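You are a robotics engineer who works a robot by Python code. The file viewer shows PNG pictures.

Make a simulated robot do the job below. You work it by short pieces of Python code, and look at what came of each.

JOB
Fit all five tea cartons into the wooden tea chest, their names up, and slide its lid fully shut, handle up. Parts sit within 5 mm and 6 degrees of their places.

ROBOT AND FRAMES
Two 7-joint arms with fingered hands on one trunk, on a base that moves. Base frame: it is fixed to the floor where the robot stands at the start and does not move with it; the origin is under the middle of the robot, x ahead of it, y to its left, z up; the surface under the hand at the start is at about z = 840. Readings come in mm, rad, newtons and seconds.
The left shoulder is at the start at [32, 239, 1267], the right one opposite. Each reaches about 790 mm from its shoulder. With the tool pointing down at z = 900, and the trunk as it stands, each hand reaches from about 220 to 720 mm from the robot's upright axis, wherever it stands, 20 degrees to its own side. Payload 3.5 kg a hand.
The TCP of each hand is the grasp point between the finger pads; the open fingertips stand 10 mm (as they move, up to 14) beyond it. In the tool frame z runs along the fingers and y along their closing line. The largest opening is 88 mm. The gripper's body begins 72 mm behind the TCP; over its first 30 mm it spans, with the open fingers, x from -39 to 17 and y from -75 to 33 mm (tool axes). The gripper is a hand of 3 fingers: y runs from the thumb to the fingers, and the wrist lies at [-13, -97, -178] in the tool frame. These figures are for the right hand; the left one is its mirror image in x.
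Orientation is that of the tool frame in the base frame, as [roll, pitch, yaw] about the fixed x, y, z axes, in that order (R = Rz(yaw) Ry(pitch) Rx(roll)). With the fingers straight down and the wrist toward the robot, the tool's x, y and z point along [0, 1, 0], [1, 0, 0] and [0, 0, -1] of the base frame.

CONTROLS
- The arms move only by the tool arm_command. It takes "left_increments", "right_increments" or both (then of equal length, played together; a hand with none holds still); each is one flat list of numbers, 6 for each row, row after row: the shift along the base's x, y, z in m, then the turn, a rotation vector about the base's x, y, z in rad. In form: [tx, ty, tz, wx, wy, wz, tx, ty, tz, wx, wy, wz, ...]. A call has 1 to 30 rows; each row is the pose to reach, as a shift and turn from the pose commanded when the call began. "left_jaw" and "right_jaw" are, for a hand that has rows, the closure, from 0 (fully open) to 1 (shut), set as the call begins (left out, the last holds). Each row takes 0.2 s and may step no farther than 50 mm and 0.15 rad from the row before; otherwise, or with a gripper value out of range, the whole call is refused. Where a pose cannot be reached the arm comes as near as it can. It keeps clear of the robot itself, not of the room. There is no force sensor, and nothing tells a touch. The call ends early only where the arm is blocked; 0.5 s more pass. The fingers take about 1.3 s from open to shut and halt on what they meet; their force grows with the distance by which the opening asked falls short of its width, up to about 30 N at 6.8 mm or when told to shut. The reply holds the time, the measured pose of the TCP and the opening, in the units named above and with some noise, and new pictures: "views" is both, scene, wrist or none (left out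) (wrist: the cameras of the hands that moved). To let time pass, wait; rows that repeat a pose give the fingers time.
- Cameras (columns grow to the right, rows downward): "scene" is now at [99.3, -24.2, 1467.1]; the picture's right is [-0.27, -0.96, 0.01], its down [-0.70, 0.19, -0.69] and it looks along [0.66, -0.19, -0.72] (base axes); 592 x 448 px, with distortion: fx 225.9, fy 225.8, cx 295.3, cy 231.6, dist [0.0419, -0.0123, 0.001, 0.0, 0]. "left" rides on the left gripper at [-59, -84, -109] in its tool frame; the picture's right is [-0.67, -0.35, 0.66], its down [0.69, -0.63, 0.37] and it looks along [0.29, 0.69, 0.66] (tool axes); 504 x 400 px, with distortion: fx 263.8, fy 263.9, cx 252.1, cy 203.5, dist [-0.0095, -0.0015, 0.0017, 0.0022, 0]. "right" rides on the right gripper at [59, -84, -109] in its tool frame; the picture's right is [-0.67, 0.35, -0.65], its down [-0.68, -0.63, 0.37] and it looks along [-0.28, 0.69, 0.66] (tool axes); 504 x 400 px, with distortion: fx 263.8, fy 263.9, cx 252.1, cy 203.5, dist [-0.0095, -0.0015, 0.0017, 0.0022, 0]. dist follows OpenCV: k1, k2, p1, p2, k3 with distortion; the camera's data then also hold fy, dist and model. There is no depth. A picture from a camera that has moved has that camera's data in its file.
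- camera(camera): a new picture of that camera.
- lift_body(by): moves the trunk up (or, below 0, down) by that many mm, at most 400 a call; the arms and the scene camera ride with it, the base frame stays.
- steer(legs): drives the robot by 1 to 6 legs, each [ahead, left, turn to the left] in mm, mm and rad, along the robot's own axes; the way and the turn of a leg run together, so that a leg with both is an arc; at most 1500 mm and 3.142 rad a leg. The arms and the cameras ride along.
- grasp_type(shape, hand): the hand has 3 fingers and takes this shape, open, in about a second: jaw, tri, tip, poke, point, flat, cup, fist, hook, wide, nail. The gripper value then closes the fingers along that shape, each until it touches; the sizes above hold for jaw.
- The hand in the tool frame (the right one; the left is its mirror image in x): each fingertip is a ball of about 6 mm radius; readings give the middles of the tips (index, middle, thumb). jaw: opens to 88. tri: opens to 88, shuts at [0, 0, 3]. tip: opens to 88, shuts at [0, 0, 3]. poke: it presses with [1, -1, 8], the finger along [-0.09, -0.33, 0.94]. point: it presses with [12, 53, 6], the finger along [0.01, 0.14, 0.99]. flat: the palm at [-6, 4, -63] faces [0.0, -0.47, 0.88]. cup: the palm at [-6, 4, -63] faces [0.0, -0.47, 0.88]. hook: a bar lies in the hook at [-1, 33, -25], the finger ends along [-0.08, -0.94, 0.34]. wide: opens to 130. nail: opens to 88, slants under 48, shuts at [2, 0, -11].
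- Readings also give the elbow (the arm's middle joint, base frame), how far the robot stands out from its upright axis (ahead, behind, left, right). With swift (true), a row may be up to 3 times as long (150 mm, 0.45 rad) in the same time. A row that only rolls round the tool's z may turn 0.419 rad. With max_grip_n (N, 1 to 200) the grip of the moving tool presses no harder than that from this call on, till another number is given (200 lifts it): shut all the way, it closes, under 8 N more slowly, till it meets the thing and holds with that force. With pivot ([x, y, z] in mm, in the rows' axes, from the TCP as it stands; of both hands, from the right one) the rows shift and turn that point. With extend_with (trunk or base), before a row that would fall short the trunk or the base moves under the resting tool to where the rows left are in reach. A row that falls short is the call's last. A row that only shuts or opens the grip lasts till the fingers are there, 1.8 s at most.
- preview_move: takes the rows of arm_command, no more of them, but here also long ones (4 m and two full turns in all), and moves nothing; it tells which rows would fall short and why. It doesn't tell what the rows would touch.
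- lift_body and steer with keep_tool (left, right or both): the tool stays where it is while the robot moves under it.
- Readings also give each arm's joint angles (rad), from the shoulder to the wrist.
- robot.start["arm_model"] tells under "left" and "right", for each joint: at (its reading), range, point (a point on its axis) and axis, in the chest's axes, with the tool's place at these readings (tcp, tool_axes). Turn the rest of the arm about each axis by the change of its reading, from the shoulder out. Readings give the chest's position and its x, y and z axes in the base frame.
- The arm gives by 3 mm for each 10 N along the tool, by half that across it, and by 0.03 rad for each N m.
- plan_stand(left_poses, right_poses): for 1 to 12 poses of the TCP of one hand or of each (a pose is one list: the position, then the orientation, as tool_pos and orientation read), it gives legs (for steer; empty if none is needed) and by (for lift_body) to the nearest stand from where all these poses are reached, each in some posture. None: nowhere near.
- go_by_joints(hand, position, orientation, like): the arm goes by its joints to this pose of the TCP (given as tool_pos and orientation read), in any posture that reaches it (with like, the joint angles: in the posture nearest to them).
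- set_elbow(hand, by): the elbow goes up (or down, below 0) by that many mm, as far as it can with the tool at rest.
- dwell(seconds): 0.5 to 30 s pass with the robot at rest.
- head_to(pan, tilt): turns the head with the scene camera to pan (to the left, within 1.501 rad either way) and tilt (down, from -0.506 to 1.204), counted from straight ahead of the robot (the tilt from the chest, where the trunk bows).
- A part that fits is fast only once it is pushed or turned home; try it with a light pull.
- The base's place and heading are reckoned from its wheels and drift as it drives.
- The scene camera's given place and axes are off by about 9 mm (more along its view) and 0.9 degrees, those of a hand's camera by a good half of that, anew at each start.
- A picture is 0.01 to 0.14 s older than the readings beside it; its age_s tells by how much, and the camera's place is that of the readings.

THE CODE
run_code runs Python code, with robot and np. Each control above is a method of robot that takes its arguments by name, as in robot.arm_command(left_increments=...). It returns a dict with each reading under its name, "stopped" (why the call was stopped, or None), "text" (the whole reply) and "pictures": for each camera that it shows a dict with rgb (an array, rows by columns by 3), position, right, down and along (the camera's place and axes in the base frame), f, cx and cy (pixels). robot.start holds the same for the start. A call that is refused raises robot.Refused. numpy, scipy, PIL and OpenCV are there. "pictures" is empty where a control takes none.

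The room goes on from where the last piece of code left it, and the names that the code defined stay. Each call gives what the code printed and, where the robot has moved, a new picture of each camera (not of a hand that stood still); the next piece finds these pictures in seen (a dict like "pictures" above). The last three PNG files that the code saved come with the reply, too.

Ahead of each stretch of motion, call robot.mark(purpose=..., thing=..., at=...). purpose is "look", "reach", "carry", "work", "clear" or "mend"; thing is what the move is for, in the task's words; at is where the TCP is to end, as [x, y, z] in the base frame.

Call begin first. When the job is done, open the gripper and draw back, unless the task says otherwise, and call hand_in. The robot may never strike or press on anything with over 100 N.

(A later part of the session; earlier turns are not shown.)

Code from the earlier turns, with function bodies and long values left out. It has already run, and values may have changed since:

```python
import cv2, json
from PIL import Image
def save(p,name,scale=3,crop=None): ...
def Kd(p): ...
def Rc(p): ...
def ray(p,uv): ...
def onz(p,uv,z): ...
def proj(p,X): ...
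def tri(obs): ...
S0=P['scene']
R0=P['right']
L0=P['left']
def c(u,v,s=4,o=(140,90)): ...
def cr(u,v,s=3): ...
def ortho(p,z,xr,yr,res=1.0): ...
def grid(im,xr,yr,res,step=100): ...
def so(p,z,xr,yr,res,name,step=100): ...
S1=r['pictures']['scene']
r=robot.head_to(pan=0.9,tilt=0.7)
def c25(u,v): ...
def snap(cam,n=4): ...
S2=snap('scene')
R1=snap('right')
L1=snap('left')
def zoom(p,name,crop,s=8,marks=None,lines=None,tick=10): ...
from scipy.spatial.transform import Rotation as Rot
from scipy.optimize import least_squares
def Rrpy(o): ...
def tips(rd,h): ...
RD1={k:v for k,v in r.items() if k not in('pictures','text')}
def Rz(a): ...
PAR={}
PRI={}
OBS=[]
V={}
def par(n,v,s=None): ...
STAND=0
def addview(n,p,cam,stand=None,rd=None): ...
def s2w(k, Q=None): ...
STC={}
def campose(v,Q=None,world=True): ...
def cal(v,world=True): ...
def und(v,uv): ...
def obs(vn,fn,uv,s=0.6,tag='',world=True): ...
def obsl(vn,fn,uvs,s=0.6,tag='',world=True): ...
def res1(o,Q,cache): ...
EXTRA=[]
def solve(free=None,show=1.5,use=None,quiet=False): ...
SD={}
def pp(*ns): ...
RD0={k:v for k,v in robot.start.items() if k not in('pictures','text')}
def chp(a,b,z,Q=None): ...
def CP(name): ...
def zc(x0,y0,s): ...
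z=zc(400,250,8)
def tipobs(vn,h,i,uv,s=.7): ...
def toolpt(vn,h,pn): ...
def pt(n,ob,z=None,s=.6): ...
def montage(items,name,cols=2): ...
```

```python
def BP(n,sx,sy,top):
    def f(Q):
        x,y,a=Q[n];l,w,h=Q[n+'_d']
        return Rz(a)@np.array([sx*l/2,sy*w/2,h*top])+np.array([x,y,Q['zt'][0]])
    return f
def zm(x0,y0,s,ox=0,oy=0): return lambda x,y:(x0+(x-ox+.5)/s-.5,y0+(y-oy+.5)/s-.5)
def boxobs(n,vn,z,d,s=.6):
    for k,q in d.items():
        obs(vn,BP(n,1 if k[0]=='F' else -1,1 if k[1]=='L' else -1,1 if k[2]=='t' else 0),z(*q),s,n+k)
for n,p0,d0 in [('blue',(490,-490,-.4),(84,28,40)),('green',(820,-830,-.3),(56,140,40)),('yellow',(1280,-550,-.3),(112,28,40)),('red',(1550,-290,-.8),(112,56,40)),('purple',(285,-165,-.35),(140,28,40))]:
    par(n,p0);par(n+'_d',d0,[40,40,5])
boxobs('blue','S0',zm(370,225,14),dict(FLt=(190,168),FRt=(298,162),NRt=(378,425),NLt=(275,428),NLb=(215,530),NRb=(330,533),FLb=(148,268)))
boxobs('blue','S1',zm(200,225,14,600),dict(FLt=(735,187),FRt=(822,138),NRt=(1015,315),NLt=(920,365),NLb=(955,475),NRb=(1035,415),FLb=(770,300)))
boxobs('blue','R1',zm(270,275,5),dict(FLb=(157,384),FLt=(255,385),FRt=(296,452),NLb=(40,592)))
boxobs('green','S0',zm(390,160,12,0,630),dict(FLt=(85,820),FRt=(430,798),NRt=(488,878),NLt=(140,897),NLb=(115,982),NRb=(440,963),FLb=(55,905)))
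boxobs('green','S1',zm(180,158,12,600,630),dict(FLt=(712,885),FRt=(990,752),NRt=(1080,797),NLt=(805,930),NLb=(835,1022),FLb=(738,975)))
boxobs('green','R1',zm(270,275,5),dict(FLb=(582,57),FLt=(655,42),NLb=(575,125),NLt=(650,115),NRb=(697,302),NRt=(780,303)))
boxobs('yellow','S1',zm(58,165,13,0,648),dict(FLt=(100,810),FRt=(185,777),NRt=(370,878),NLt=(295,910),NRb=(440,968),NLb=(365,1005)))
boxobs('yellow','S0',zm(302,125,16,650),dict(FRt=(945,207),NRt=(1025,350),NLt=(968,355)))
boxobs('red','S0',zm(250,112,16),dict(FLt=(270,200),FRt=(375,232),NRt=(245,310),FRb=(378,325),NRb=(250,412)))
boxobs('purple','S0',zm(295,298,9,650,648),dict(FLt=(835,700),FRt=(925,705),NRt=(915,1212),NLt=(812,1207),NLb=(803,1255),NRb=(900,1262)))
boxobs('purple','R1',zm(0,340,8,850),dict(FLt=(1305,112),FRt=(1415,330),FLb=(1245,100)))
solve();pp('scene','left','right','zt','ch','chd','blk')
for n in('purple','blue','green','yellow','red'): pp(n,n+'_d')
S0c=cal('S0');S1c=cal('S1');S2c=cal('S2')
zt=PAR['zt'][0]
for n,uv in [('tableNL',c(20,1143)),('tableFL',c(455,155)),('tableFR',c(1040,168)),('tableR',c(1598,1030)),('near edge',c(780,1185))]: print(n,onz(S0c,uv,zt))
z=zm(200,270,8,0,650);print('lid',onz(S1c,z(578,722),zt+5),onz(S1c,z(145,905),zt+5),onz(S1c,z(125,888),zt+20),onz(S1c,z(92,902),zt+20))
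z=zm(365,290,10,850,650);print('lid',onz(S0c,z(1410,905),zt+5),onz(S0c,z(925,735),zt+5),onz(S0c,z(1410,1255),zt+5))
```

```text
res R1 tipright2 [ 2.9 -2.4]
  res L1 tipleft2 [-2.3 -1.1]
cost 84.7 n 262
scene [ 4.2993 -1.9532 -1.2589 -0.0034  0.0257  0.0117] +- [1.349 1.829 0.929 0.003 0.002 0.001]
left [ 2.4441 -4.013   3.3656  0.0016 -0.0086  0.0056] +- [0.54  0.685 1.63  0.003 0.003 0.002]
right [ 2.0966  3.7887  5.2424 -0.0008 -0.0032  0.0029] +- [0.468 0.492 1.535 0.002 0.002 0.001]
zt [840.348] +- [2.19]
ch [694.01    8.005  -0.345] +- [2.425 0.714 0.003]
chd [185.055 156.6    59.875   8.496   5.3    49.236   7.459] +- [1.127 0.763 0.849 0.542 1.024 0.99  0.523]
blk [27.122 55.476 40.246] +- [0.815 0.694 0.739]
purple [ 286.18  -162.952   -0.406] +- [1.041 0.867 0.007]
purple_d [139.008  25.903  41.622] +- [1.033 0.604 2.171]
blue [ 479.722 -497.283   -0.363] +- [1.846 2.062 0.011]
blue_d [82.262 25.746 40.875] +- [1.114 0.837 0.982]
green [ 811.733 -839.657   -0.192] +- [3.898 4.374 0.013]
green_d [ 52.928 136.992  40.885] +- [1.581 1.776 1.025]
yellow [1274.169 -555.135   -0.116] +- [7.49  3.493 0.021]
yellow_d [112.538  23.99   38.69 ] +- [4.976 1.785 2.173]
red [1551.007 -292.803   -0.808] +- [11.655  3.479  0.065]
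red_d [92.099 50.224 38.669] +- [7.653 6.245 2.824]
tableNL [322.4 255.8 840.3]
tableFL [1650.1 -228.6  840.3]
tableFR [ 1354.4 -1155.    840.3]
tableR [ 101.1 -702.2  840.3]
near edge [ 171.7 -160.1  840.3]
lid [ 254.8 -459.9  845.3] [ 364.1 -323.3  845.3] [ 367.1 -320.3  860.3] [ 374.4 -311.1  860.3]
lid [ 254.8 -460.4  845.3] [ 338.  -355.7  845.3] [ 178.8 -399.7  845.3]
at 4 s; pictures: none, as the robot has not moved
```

```python
import itertools
def pack(pieces):
    G=np.full((6,5),'.');G[5,0:2]='#';sols=[]
    def rec(left):
        e=np.argwhere(G=='.')
        if not left: sols.append(G.copy());return
        i,j=e[0]
        for n in left:
            for h,w in {pieces[n],pieces[n][::-1]}:
                if i+h<=6 and j+w<=5 and (G[i:i+h,j:j+w]=='.').all():
                    G[i:i+h,j:j+w]=n;rec([m for m in left if m!=n]);G[i:i+h,j:j+w]='.'
    rec(list(pieces));return sols
for s_ in pack(dict(P=(1,5),B=(1,3),G=(2,5),Y=(1,4),R=(2,3))): print('\n'.join(''.join(r_[::-1]) for r_ in s_[::-1]),'\n')
TA=PAR['ch'][2];T0=np.array([322.4,255.8,0])
def w2t(X): X=np.array(X,float);Y=(X-T0)@Rz(TA);Y[...,1]*=-1;return Y
def t2w(u,v,z=0): return T0+Rz(TA)@np.array([u,-v,z])
R1c=cal('R1')
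for n,ob in [('mid far top',[(S0c,c(700,180)),(R1c,cr(1222,332)),(S1c,c25(118,440))]),('left near top',[(S0c,c(574,8)),(R1c,cr(1118,122))]),('left far top',[(S0c,c(537,135)),(R1c,cr(1200,160))])]:
    X,e=tri([(p,np.array(uv)) for p,uv in ob]);print(n,X,w2t(X),e)
for n,uv in [('mid base NL',c(633,706)),('mid base FL',c(643,405)),('left base NL',c(515,362)),('left base NR',c(668,368)),('left base FL',c(548,235)),('glass',c(470,262)),('white tub',c(690,200)),('ybowl',c(1030,535)),('vial',c(1165,500)),('vial',c(1135,450))]: print(n,w2t(onz(S0c,uv,zt)))
for n in('purple','blue','green','yellow','red','ch'): print(n,w2t(np.r_[PAR[n][:2],0]))
print('hand',w2t(RD1['right_tool_pos']),'robot',w2t([0,0,0]))
def down(yaw): # tool y (thumb->fingers) at this heading, z down
    y=np.array([np.cos(yaw),np.sin(yaw),0]);z=np.array([0,0,-1.]);return np.c_[np.cross(y,z),y,z]
def rpy(R): return Rot.from_matrix(R).as_euler('xyz')
def pose(p,R): return [float(x) for x in p]+[float(x) for x in rpy(R)]
pl=pose([286,-163,874],down(-0.406-np.pi/2));pr=pose([480,-497,874],down(-0.363+np.pi/2))
print(robot.plan_stand(left_poses=[pl],right_poses=[pr])['text'])
def inc(p0,R0,p1,R1): return list((np.array(p1)-p0)/1000)+list(Rot.from_matrix(R1@R0.T).as_rotvec())
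pL=np.array(RD1['left_tool_pos']);RL=Rrpy(RD1['left_orientation']);pR=np.array(RD1['right_tool_pos']);RR=Rrpy(RD1['right_orientation'])
x=robot.preview_move(right_increments=inc(pR,RR,[350,-400,1040],down(.5))+inc(pR,RR,[480,-497,960],down(1.208))+inc(pR,RR,[480,-497,874],down(1.208)),left_increments=inc(pL,RL,[400,100,1040],down(-.8))+inc(pL,RL,[286,-163,960],down(-1.977))+inc(pL,RL,[286,-163,874],down(-1.977)))
print(x)
```

```text
GGY##
GGYRR
GGYRR
GGYRR
GGBBB
PPPPP 

mid far top [ 888.3 -355.4 1105. ] [ 739.3  383.7 1105. ] [array([-0. , -0.1]), array([0., 0.]), array([0.1, 0.1])]
left near top [1329.6 -313.2 1099. ] [1140.3  194.6 1099. ] [array([-7.6,  7.5]), array([16.8,  3.4])]
left far top [ 941.1 -242.2 1136.4] [ 750.7  259.3 1136.4] [array([ 7.7, -0.2]), array([ -8.2, -13.5])]
mid base NL [325.4 344.8 840.3]
mid base FL [746.9 340.1 840.3]
left base NL [822.2 181.6 840.3]
left base NR [824.2 368.2 840.3]
left base FL [1150.3  188.3  840.3]
glass [1060.8   88.2  840.3]
white tub [1284.3  396.8  840.3]
ybowl [557.4 733.9 840.3]
vial [620.1 887.6 840.3]
vial [702.2 884.8 840.3]
purple [107.6 406.3   0. ]
blue [402.9 655.4   0. ]
green [831.1 865.3   0. ]
yellow [1170.   441.1    0. ]
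red [1341.8  100.5    0. ]
ch [433.5 107.4   0. ]
hand [ 247.2  392.6 1071.6] robot [-216.8  349.8    0. ]
legs: [[0.0, -75.0, 0.0]]
by: -200.0
{'stopped': None, 'text': "right hand would fall short: row 1, 2 (row 1: the arm would meet the robot's body; short by 187.0 mm and 0.436 rad; another posture of the arm reaches the last pose; with extend_with the robot looks for a place from which the rows are in reach)\nleft fingertips at the last pose, as now bent (base frame): [[261.0, -205.0, 874.0], [273.0, -212.0, 873.0], [304.0, -116.0, 875.0]]\nright fingertips at the last pose, as now bent (base frame): [[491.0, -448.0, 874.0], [505.0, -452.0, 873.0], [461.0, -543.0, 875.0]]", 'right hand would fall short': "row 1, 2 (row 1: the arm would meet the robot's body; short by 187.0 mm and 0.436 rad; another posture of the arm reaches the last pose; with extend_with the robot looks for a place from which the rows are in reach)", 'left fingertips at the last pose, as now bent (base frame)': [[261.0, -205.0, 874.0], [273.0, -212.0, 873.0], [304.0, -116.0, 875.0]], 'right fingertips at the last pose, as now bent (base frame)': [[491.0, -448.0, 874.0], [505.0, -452.0, 873.0], [461.0, -543.0, 875.0]], 'pictures': {}}
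at 4 s; pictures: scene
```

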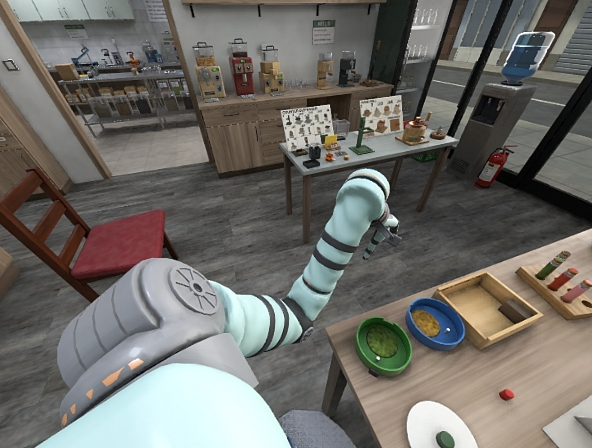

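```python
AM=robot.start['arm_model']
def fk(h,q,cp=None,cR=None):
    m=AM[h];R=np.eye(3);t=np.zeros(3);pts=[];axs=[]
    for i in range(7):
        a=np.array(m['axis'][i]);p=np.array(m['point'][i])
        pts.append(R@p+t);axs.append(R@a)
        Ri=Rot.from_rotvec(a/np.linalg.norm(a)*(q[i]-m['at'][i])).as_matrix()
        t=R@(p-Ri@p)+t;R=R@Ri
    tcp=R@np.array(m['tcp'])+t;Rt=R@np.array(m['tool_axes']).T
    pts=np.array(pts);axs=np.array(axs)
    if cp is not None: return cR@tcp+cp,cR@Rt,pts@cR.T+cp,axs@cR.T
    return tcp,Rt,pts,axs
def chest(rd): return np.array(rd['chest position']),np.array(rd['chest axes']).T
cp,cR=chest(RD1)
for h in('left','right'):
    t,R,pts,ax=fk(h,RD1[h+'_joint angles'],cp,cR);print(t,np.round(rpy(R),3).tolist(),RD1[h+'_tool_pos'],RD1[h+'_elbow']);print(pts)
def ik(h,p,R,q0,cp,cR,it=150,wmid=0.0):
    rg=np.array(AM[h]['range']);q=np.array(q0,float)
    for k in range(it):
        t,Rt,pts,ax=fk(h,q,cp,cR)
        e=np.r_[(p-t)/300,Rot.from_matrix(R@Rt.T).as_rotvec()]
        if np.linalg.norm(e)<1e-3: break
        J=np.c_[np.cross(ax,t-pts)/300,ax].T
        act=np.ones(7)
        for _ in range(3):
            Ja=J*act;dq=Ja.T@np.linalg.solve(Ja@Ja.T+1e-3*np.eye(6),e)
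            bad=((q<=rg[:,0]+.021)&(dq<0))|((q>=rg[:,1]-.021)&(dq>0))
            if not bad.any(): break
            act[bad]=0
        dq*=min(1,.25/max(np.abs(dq).max(),1e-9));q=np.clip(q+dq,rg[:,0]+.02,rg[:,1]-.02)
    return q,np.linalg.norm(e),pts
def iks(h,p,R,cp,cR,n=25):
    rg=np.array(AM[h]['range']);rs=np.random.RandomState(0);out=[]
    for i in range(n):
        q,e,pts=ik(h,np.array(p,float),R,rs.uniform(rg[:,0],rg[:,1])*.8,cp,cR,60)
        if e<2e-3: out.append((q,pts))
    out.sort(key=lambda o:o[1][3][2]);return out
for h,p,y in[('right',[480,-497,874],1.208),('right',[480,-497,874],1.208-np.pi),('left',[286,-163,874],-1.977),('right',[286,-163,874],1.165)]:
    print(h,p,y)
    for q,pts in iks(h,p,down(y),cp+[0,0,-60],cR)[:12]: print('  ',np.array2string(q,precision=2),pts[3],pts[5])
```

```text
[ 467.7  243.5 1082.8] [-3.141, -0.0, 1.572] [469.4, 242.4, 1079.3] [211.4, 263.8, 1022.7]
[[  21.5  173.4 1265.1]
 [  32.5  239.9 1267.8]
 [  78.   246.2 1190. ]
 [ 209.3  261.3 1023.2]
 [ 278.3  260.9 1089.9]
 [ 370.8  256.  1260.7]
 [ 403.9  256.  1216.8]]
[ 420.  -195.8 1074.7] [-3.141, -0.0, 1.571] [422.2, -197.3, 1071.6] [173.6, -176.7, 1005.3]
[[  21.5 -172.6 1265.1]
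 [  31.1 -239.3 1267.1]
 [  66.3 -220.  1186.1]
 [ 174.9 -174.7 1008.8]
 [ 240.1 -182.3 1078.9]
 [ 323.3 -208.6 1252.6]
 [ 356.4 -208.5 1208.6]]
right [480, -497, 874] 1.208
   [ 0.79  0.62  0.8   0.68  1.38 -2.35 -0.96] [ 242.9 -400.9 1061.1] [ 457.3 -592.  1051.8]
   [ 0.79  0.61  0.82  0.68  1.35 -2.35 -0.97] [ 244.3 -399.5 1061.5] [ 457.4 -592.  1051.8]
   [ 0.69  0.79  0.25  0.67  1.83 -2.1  -0.98] [ 217.5 -434.7 1069.1] [ 457.4 -592.  1051.8]
   [ 0.89  0.54  1.14  0.69  1.02 -2.42 -1.05] [ 262.5 -381.5 1069.6] [ 457.3 -592.  1051.8]
   [0.94 0.52 1.29 0.69 2.13 2.42 0.18] [ 270.6 -375.1 1076.4] [ 457.4 -592.1 1051.8]
   [ 0.68  0.91 -0.09  0.68 -2.31  1.92  0.86] [ 208.  -452.6 1084.1] [ 457.3 -591.9 1051.9]
   [1.01 0.51 1.48 0.69 1.92 2.4  0.12] [ 280.7 -368.2 1087.4] [ 457.4 -592.  1051.8]
   [1.02 0.51 1.51 0.69 1.9  2.39 0.11] [ 281.9 -367.5 1089.1] [ 457.4 -592.  1051.8]
   [ 1.04  0.51  1.54  0.69  0.51 -2.38 -1.25] [ 283.8 -366.2 1091.5] [ 457.2 -591.9 1051.9]
   [ 0.69  0.95 -0.23  0.67  2.19 -1.85 -1.07] [ 206.1 -458.8 1092.4] [ 457.4 -592.  1051.8]
   [ 1.19  0.54  1.96  0.69 -0.09 -2.21 -1.5 ] [ 298.9 -363.3 1123.5] [ 457.4 -592.  1051.8]
   [ 1.2   0.54  1.99  0.69 -0.13 -2.19 -1.52] [ 299.8 -363.1 1125.9] [ 457.2 -591.9 1051.8]
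right [480, -497, 874] -1.9335926535897932
   [ 0.67  0.3   0.42  1.18  0.22 -2.33  2.28] [ 234.8 -314.   995.3] [ 502.5 -401.9 1051.9]
   [ 0.72  0.2   0.59  1.18 -0.04 -2.2   2.12] [ 244.3 -288.4  996.8] [ 502.5 -402.  1051.8]
   [ 0.65  0.37  0.3   1.18  0.42 -2.41  2.41] [ 228.9 -333.1  997.4] [ 502.5 -402.  1051.8]
   [ 0.74  0.17  0.65  1.18 -0.12 -2.16  2.06] [ 247.8 -280.1  998.4] [ 502.4 -402.  1051.8]
   [ 0.78  0.13  0.75  1.18  1.47  2.07 -2.57] [ 254.4 -265.6 1002.7] [ 502.5 -402.  1051.8]
   [ 0.8   0.1   0.81  1.19  1.44  2.03 -2.56] [ 258.1 -258.  1005.8] [ 502.5 -402.  1051.9]
   [ 0.85  0.06  0.9   1.19 -0.48 -1.95  1.86] [ 264.3 -246.2 1011.8] [ 502.4 -401.9 1051.8]
   [ 0.86  0.05  0.93  1.19 -0.51 -1.93  1.84] [ 266.  -243.1 1013.7] [ 502.5 -401.9 1051.8]
   [ 0.93  0.    1.09  1.19 -0.71 -1.8   1.75] [ 276.7 -226.  1026.8] [ 502.5 -401.9 1051.8]
   [ 0.96 -0.01  1.15  1.19  1.28  1.76 -2.51] [ 280.2 -221.  1031.9] [ 502.5 -402.  1051.8]
   [ 1.08 -0.05  1.38  1.2  -1.02 -1.59  1.62] [ 294.7 -203.5 1055.5] [ 502.5 -401.9 1051.8]
   [ 1.1  -0.05  1.41  1.2  -1.06 -1.56  1.61] [ 296.8 -201.4 1059.4] [ 502.5 -401.9 1051.8]
left [286, -163, 874] -1.977
   [ 0.5  -0.29 -0.63  1.51  1.33 -2.05 -0.27] [157.3 125.3 957.2] [ 336.   -78.9 1051.9]
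   [ 0.43 -0.38 -0.55  1.5   1.26 -2.15 -0.31] [136.6 105.4 957.7] [ 335.9  -78.9 1051.8]
   [ 0.43 -0.38 -0.55  1.5   1.26 -2.15 -0.31] [136.3 105.1 957.7] [ 336.   -78.8 1051.8]
   [ 0.43 -0.38 -0.55  1.5   1.26 -2.15 -0.31] [136.4 105.1 957.7] [ 336.   -78.9 1051.8]
   [ 0.67 -0.11 -0.82  1.52 -2.8   1.8   1.8 ] [207.3 165.3 972.1] [ 335.9  -79.  1051.9]
   [ 0.79 -0.01 -0.95  1.52 -2.58  1.62  1.98] [238.8 184.8 992.5] [ 335.9  -79.  1051.9]
   [ 1.    0.11 -1.17  1.53  1.63 -1.32 -0.2 ] [ 283.1  203.2 1038.5] [ 336.   -78.9 1051.8]
   [ 1.94  0.02 -2.15  1.52 -2.84 -0.27 -1.62] [ 312.1  104.9 1271.4] [ 335.9  -78.9 1051.8]
   [ 1.94  0.02 -2.15  1.52 -2.82 -0.27 -1.64] [ 311.6  104.1 1272. ] [ 335.9  -78.9 1051.8]
   [ 1.96 -0.   -2.18  1.52 -2.67 -0.29 -1.76] [ 308.2   98.5 1276.2] [ 335.9  -78.8 1051.9]
   [ 2.16 -0.17 -2.39  1.51 -1.83 -0.51 -2.25] [ 270.2   48.2 1301.1] [ 335.9  -78.9 1051.9]
right [286, -163, 874] 1.165
   [-0.07 -0.17  0.13  2.33  2.57  2.64  0.97] [  19.7 -194.3  906.1] [ 259.4 -257.  1051.8]
   [-0.05 -0.29  0.2   2.33  2.31  2.82  0.69] [  26.6 -161.   913.1] [ 259.3 -257.  1051.8]
   [-0.04 -0.3   0.21  2.33  2.28  2.84  0.66] [  27.5 -157.9  914. ] [ 259.4 -257.  1051.8]
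   [-0.04 -0.3   0.21  2.33  1.69 -2.84  0.07] [  27.6 -157.7  914.1] [ 259.4 -257.  1051.8]
   [-0.04 -0.3   0.21  2.33  1.69 -2.84  0.07] [  27.6 -157.6  914.1] [ 259.4 -257.  1051.8]
   [-0.04 -0.3   0.21  2.33  1.69 -2.84  0.07] [  27.6 -157.5  914.1] [ 259.4 -257.  1051.8]
   [-0.04 -0.3   0.21  2.33  1.69 -2.84  0.07] [  27.6 -157.4  914.2] [ 259.4 -257.  1051.8]
   [-0.04  0.52 -0.22  2.33  1.48 -1.83  0.05] [  27.4 -383.7  938.9] [ 259.4 -257.  1051.8]
   [-0.03  0.57 -0.25  2.33 -2.76  1.76  2.11] [  31.8 -397.7  947.1] [ 259.4 -257.  1051.8]
   [-0.03  0.58 -0.25  2.34 -2.76  1.76  2.11] [  31.9 -398.5  947.6] [ 259.3 -256.9 1051.8]
   [-0.02  0.61 -0.27  2.34  1.46 -1.72  0.06] [  34.5 -405.9  952.5] [ 259.3 -257.  1051.8]
   [ 0.02  0.73 -0.34  2.34  1.44 -1.58  0.08] [  46.4 -433.2  973.6] [ 259.4 -256.9 1052. ]
at 4 s; pictures: none, as the robot has not moved
```

```python
from scipy.interpolate import PchipInterpolator
RD=dict(RD1);LOG=[]
def upd(r):
    global RD
    if 'left_tool_pos' in r: RD={k:v for k,v in r.items() if k not in('pictures','text')}
    LOG.append(RD)
    if r.get('stopped'): print('STOPPED:',r['stopped'])
    return r
def cur(h): return np.array(RD[h+'_tool_pos'],float),Rrpy(RD[h+'_orientation'])
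def yawof(R): return np.arctan2(R[1,1],R[0,1])
def curve(h,wps,start=None):
    # wps: (p, R or yaw); returns dense samples and an effort measure
    p0,R0=cur(h) if start is None else start
    Ps=[p0];Rs=[R0]
    for p,R in wps:
        Ps.append(np.array(p,float));Rs.append(down(R) if np.ndim(R)==0 else R)
    ys=np.unwrap([yawof(R) for R in Rs]);tl=[Rot.from_matrix(down(y).T@R).as_rotvec() for y,R in zip(ys,Rs)]
    D=np.c_[np.array(Ps),ys,np.array(tl)]
    seg=[max(np.linalg.norm(b[:3]-a[:3])/45,np.linalg.norm(b[3:]-a[3:])/.135,1e-3) for a,b in zip(D[:-1],D[1:])]
    s=np.r_[0,np.cumsum(seg)];f=PchipInterpolator(s,D) if len(s)>2 else (lambda x:D[0]+np.outer(np.atleast_1d(x)/s[-1],D[1]-D[0]))
    X=f(np.linspace(0,s[-1],400));d=np.diff(X,axis=0)
    e=np.r_[0,np.cumsum(np.maximum(np.linalg.norm(d[:,:3],axis=1)/45,np.linalg.norm(d[:,3:],axis=1)/.135)+1e-9)]
    return X,e,(p0,R0)
def mkrows(X,e,st,n):
    t=np.arange(1,n+1)/n;a=min(.5,1.5/n) if n>2 else 1e-6
    vm=1/(1-a);s=np.where(t<a,vm*t**2/(2*a),np.where(t>1-a,1-vm*(1-t)**2/(2*a),vm*(t-a/2)))
    Y=np.array([np.interp(s*e[-1],e,X[:,k]) for k in range(7)]).T
    out=[]
    for y in Y: out+=inc(st[0],st[1],y[:3],down(y[3])@Rot.from_rotvec(y[4:]).as_matrix())
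    return [float(x) for x in out]
CMD={}
def plan(left=None,right=None,speed=1.,n=None):
    cs={h:curve(h,w,CMD.get(h)) for h,w in(('left',left),('right',right)) if w is not None}
    if n is None:
        E=max(c_[1][-1] for c_ in cs.values())/speed;n=int(np.ceil(E+1.5)) if E>.8 else 2
    return {h+'_increments':mkrows(*c_,n) for h,c_ in cs.items()},cs
def prev(left=None,right=None,**k):
    a,cs=plan(left,right,**k);print(len(list(a.values())[0])//6,'rows;',robot.preview_move(**a)['text'])
def state():
    for h in('left','right'):
        p,R=cur(h);y=yawof(R);print(h,p,'yaw %.3f'%y,'tilt',np.array2string(Rot.from_matrix(down(y).T@R).as_rotvec(),precision=3),'w',RD[h+'_grip_width'],'q',RD[h+'_joint angles'],'el',RD[h+'_elbow'])
    print('t',RD['clock'],'base',RD['robot x, y, heading'],'chest',RD['chest position'],RD['chest axes'][0],'trunk',RD['trunk travel left (down, up)'],'out',RD['stands out'])
def move(left=None,right=None,speed=1.,n=None,hold=0,quiet=False,**k):
    a,cs=plan(left,right,speed,n)
    for key in a: a[key]=a[key]+a[key][-6:]*hold
    r=upd(robot.arm_command(**a,**k))
    for h,(X,e,st) in cs.items():
        tgt=(X[-1,:3].copy(),down(X[-1,3])@Rot.from_rotvec(X[-1,4:]).as_matrix());err=cur(h)[0]-tgt[0]
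        CMD[h]=tgt
        if r.get('stopped'): CMD.pop(h)
        print(h,'err',err,np.array2string(Rot.from_matrix(cur(h)[1]@tgt[1].T).as_rotvec(),precision=3))
    known=('clock','left_','right_','trunk','robot x','stands','chest','head')
    ex=[l for l in r['text'].split('\n') if not l.startswith(known)]
    if ex: print(ex)
    if not quiet: state()
    return r
yB=PAR['blue'][2]+np.pi/2;yP=PAR['purple'][2]-np.pi/2
pB=np.r_[PAR['blue'][:2],0];pP=np.r_[PAR['purple'][:2],0]
Z=lambda p,z:np.array([p[0],p[1],z],float)
for w in ([(t2w(240,520,1000),.15),(t2w(290,640,965),.7),(Z(pB,940),yB)],
          [(t2w(240,520,1000),0.),(t2w(290,650,965),.5),(Z(pB,940),yB),(Z(pB,875),yB)]):
    prev(right=w)
prev(left=[([400,100,1010],-.8),(Z(pP,945),yP),(Z(pP,875),yP)])
```

```text
13 rows; every row is in reach
right fingertips at the last pose, as now bent (base frame): [[491.0, -449.0, 940.0], [504.0, -453.0, 939.0], [460.0, -543.0, 941.0]]
16 rows; every row is in reach
right fingertips at the last pose, as now bent (base frame): [[491.0, -449.0, 875.0], [504.0, -453.0, 874.0], [460.0, -543.0, 876.0]]
18 rows; every row is in reach
left fingertips at the last pose, as now bent (base frame): [[261.0, -205.0, 875.0], [273.0, -212.0, 874.0], [305.0, -116.0, 876.0]]
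at 4 s; pictures: scene
```

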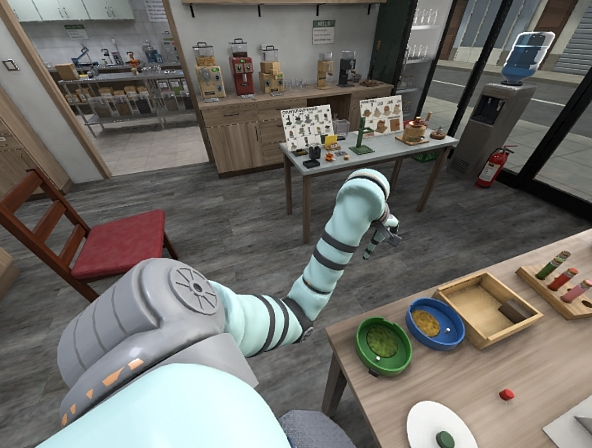

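```python
wr=[(t2w(235,520,1005),.12),(t2w(290,645,970),.65),(Z(pB,945),yB)]
wl=[([410,110,1020],-.75),(Z(pP,945),yP)]
prev(left=wl,right=wr)
robot.mark(purpose="reach",thing="mint tea carton (right hand) and hibiscus tea carton (left hand)",at=[float(x) for x in Z(pB,945)])
upd(robot.head_to(pan=-0.55,tilt=0.95))
r=move(left=wl,right=wr,left_jaw=0.35,right_jaw=0.35)
def views(tag,cams=('scene','left','right'),n=3):
    for c_ in cams: addview(c_[0].upper()+tag,snap(c_,n),c_,None,dict(RD))
views('3')
def boxlines(n,Q=None):
    Q=PAR if Q is None else Q
    g=lambda a,b,t:BP(n,a,b,t)(Q)
    top=[g(1,1,1),g(1,-1,1),g(-1,-1,1),g(-1,1,1),g(1,1,1)];bot=[g(1,1,0),g(1,-1,0),g(-1,-1,0),g(-1,1,0),g(1,1,0)]
    return [np.array(top),np.array(bot)]+[np.array([a,b]) for a,b in zip(top[:4],bot[:4])]
def over(vn,name,L,crop=None,s=3,world=True):
    p=cal(vn,world);H,W=p['rgb'].shape[:2];ls=[]
    for l in L:
        d=np.concatenate([np.linspace(a,b,8) for a,b in zip(l[:-1],l[1:])]);d=d[((d-p['position'])@p['along'])>15]
        if len(d)>1: ls.append(np.clip(proj(p,d),-2000,2000))
    zoom(p,name,crop or (0,0,W,H),s,lines=ls,tick=20 if s<5 else 10)
over('L3','a.png',boxlines('purple'));over('R3','b.png',boxlines('blue'));zoom(V['S3'],'c.png',(100,100,500,448),4,tick=20)
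```

```text
17 rows; every row is in reach
left fingertips at the last pose, as now bent (base frame): [[261.0, -205.0, 945.0], [273.0, -212.0, 944.0], [305.0, -116.0, 946.0]]
right fingertips at the last pose, as now bent (base frame): [[491.0, -449.0, 945.0], [504.0, -453.0, 944.0], [460.0, -543.0, 946.0]]
left err [-0.5  2.1  2.2] [-0.001  0.002  0.003]
right err [-2.9  0.5  3.9] [0.011 0.002 0.001]
["left joints allow a turn about the tool's z of: [1.222, -1.396]", "right joints allow a turn about the tool's z of: [4.014, -0.175]"]
left [ 285.7 -160.9  947.2] yaw -1.974 tilt [-0.002 -0.001  0.   ] w 57.2 q [0.86, 0.045, -0.995, 1.578, 1.581, -1.574, -0.141] el [257.2, 195.5, 1064.6]
right [ 476.8 -496.8  948.9] yaw 1.208 tilt [-0.01   0.006 -0.   ] w 57.9 q [0.693, 0.71, 0.49, 0.777, 1.742, -2.309, -0.833] el [217.5, -421.3, 1116.4]
t 10.5 base [-1.7, 6.5, 0.0] chest [-15.9, -2.8, 1264.1] [0.9992, 0.0001, -0.0389] trunk [-340.0, 115.0] out [515.0, 230.0, 302.0, 648.0]
at 11 s; pictures: scene, right, left, a.png, b.png, c.png
```

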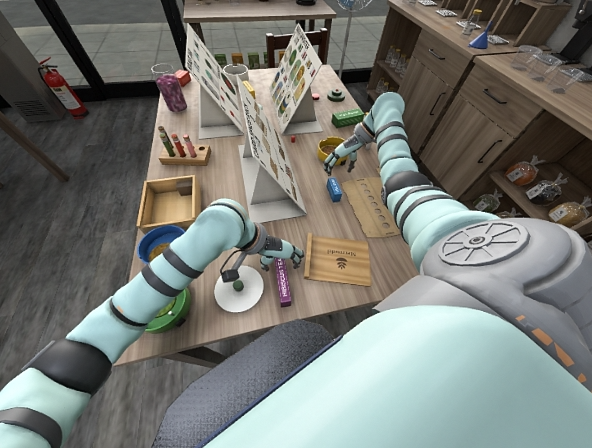

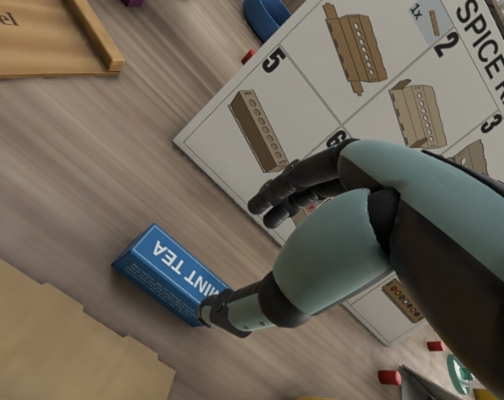

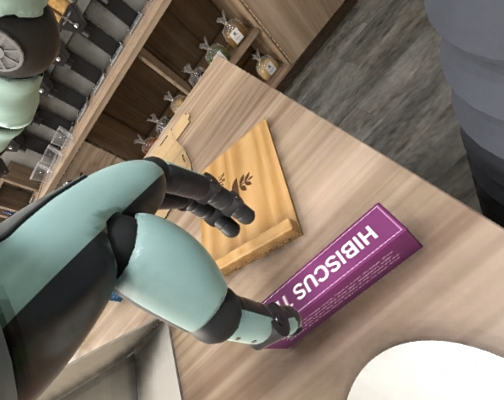

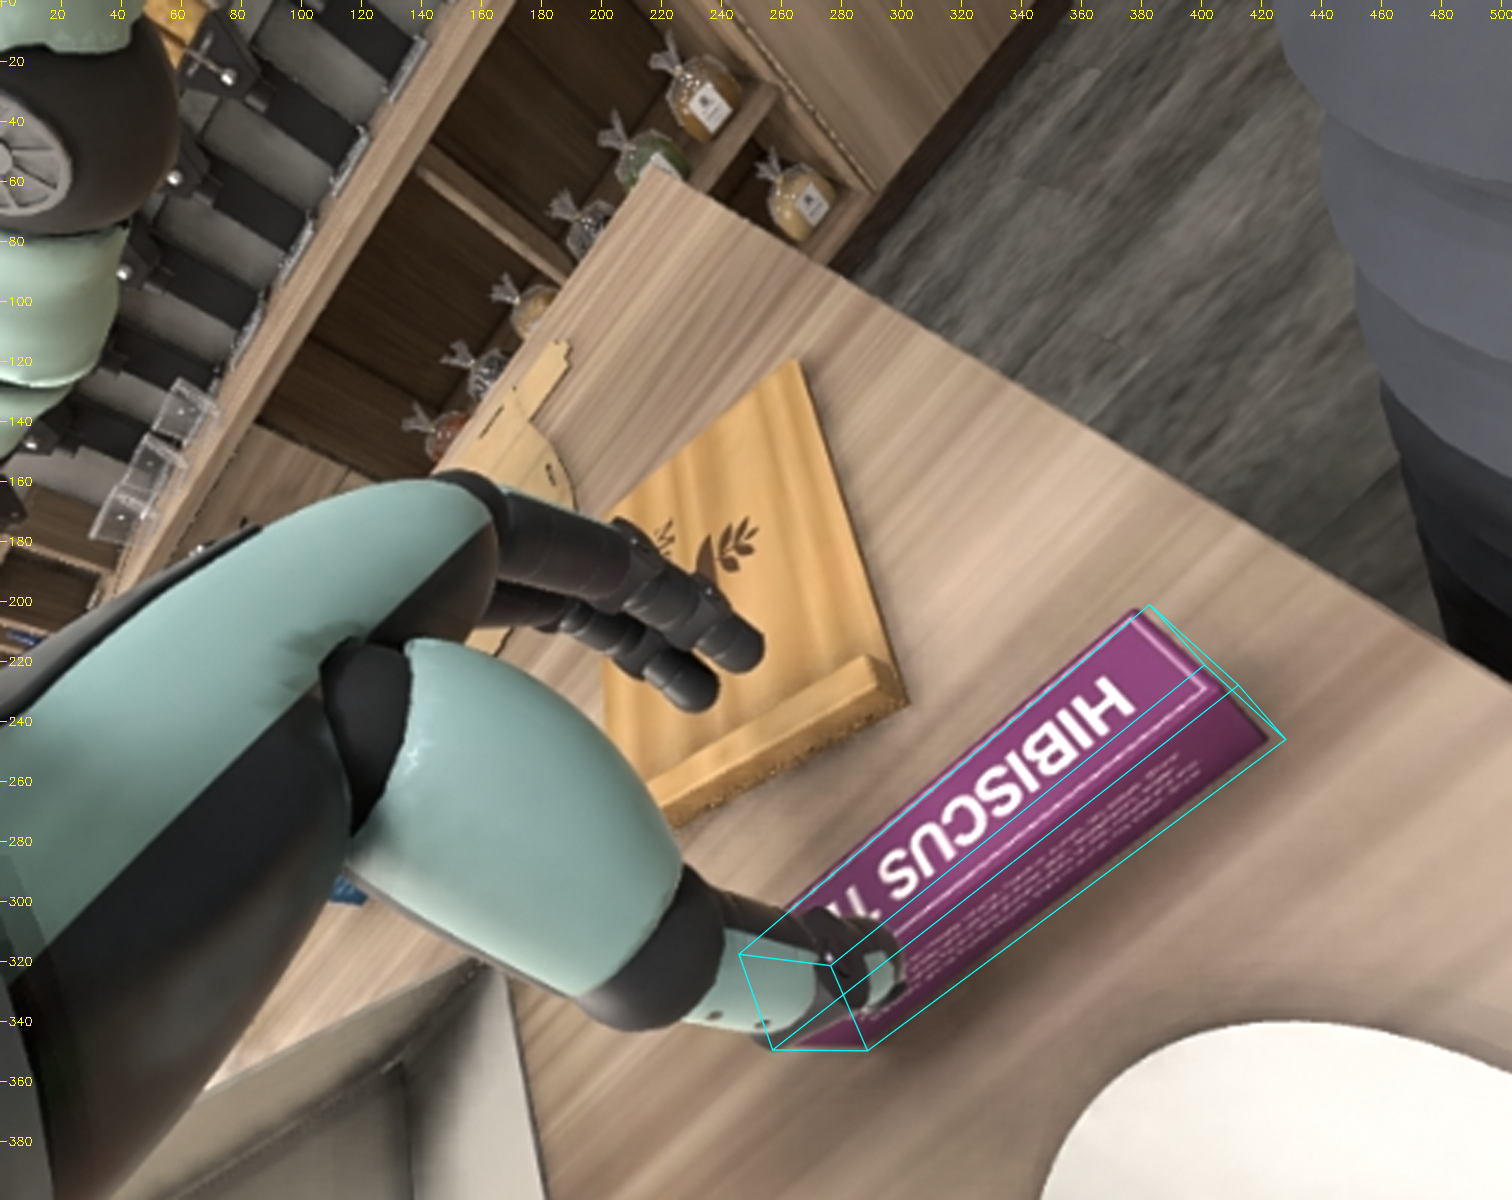

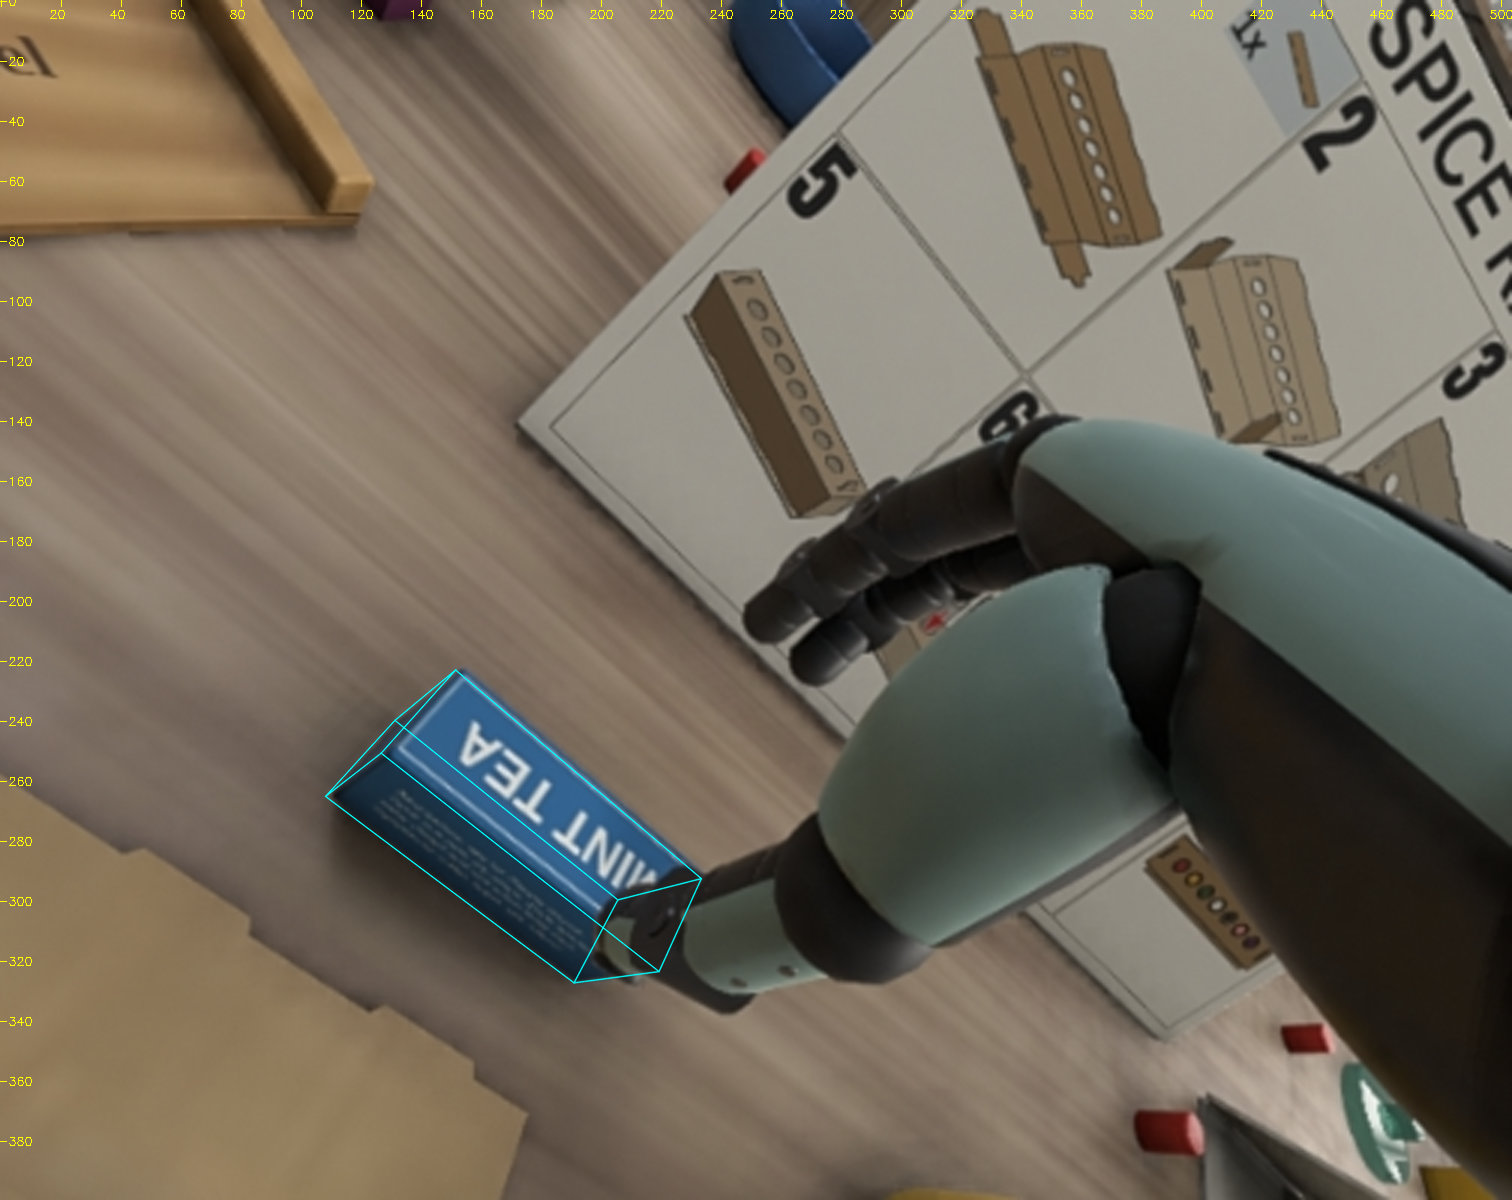

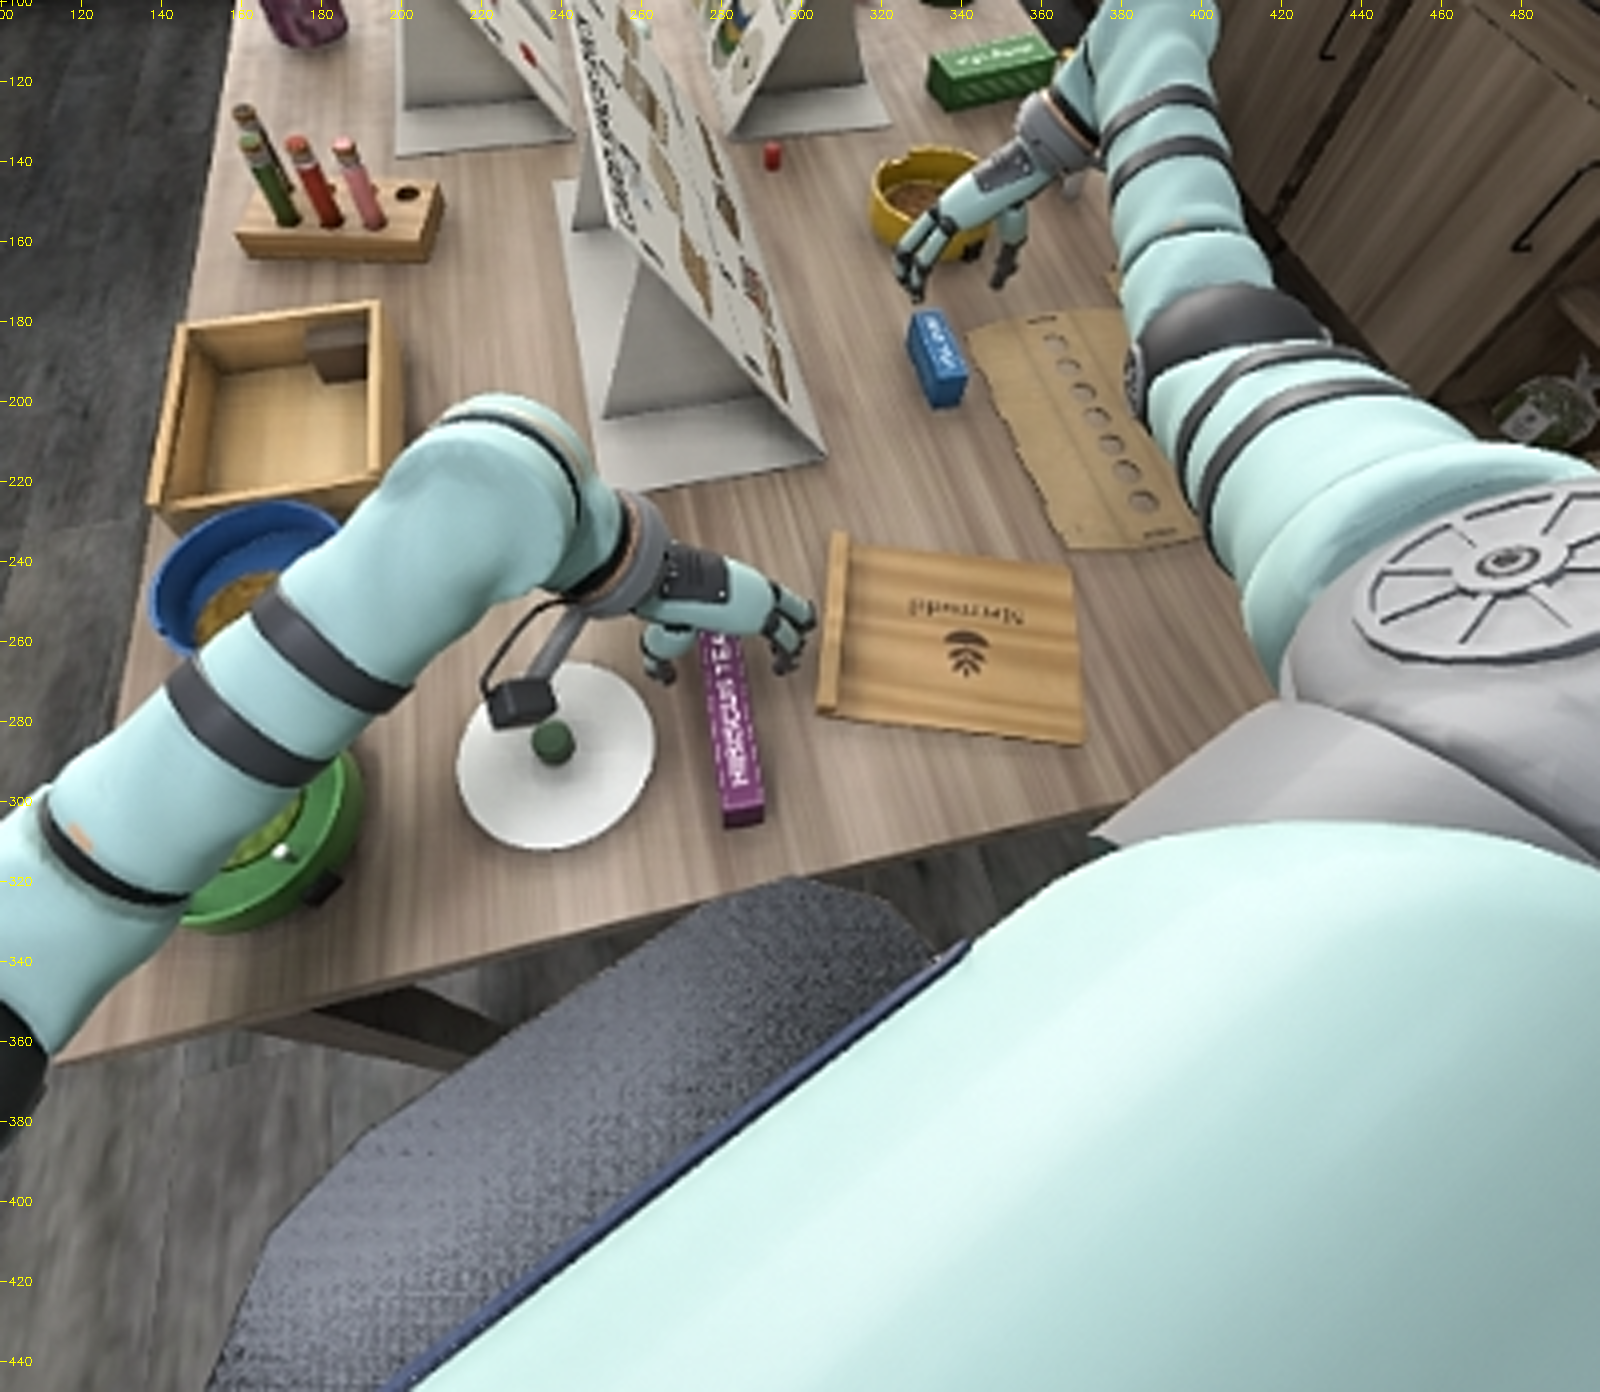

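```python
TC={}
for h,p in(('left',L0),('right',R0)):
    Rt=Rrpy(RD0[h+'_orientation']);t=np.array(RD0[h+'_tool_pos']);TC[h]=(Rt.T@Rc(p),Rt.T@(p['position']-t));print(h,TC[h][1],np.round(TC[h][0].T,4).tolist())
def toolof(vn):
    v=V[vn];A,b=TC[v['cam']];Rt=v['R0']@A.T;return v['position']-Rt@b,Rt
for vn,h in(('L3','left'),('R3','right')):
    t,R=toolof(vn);print(t,RD[h+'_tool_pos'],np.round(Rot.from_matrix(R@cur(h)[1].T).as_rotvec(),4).tolist())
print(RD['left_fingertips'],RD['right_fingertips'])
montage([('L3',(340,190,440,270),8),('L3',(215,180,315,285),8),('L3',(235,285,335,360),8),('L3',(220,105,300,180),8)],'a.png')
montage([('R3',(100,210,200,290),8),('R3',(170,260,270,340),8),('R3',(60,0,160,85),8),('R3',(160,125,290,235),6)],'b.png')
montage([('S3',(298,226,378,292),10),('S3',(130,168,210,238),10),('S3',(315,150,365,210),12),('S3',(255,245,315,312),10)],'c.png')
```

```text
left [ -58.3  -84.8 -110.2] [[-0.6697, -0.3487, 0.6557], [0.6856, -0.6295, 0.3656], [0.2853, 0.6944, 0.6607]]
right [  60.6  -83.6 -110.5] [[-0.6716, 0.3467, -0.6548], [-0.6842, -0.6294, 0.3685], [-0.2844, 0.6955, 0.6599]]
[ 286.7 -162.3  946.7] [285.7, -160.9, 947.2] [-0.001, 0.0012, 0.0002]
[ 480.1 -497.9  946.5] [476.8, -496.8, 948.9] [-0.0034, -0.0013, 0.0013]
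[[-5.1, 34.6, 3.6], [9.2, 34.9, 3.2], [-0.7, -35.5, 2.1]] [[5.2, 34.4, 4.4], [-9.3, 34.9, 3.1], [0.3, -34.8, 3.2]]
at 11 s; pictures: a.png, b.png, c.png
```

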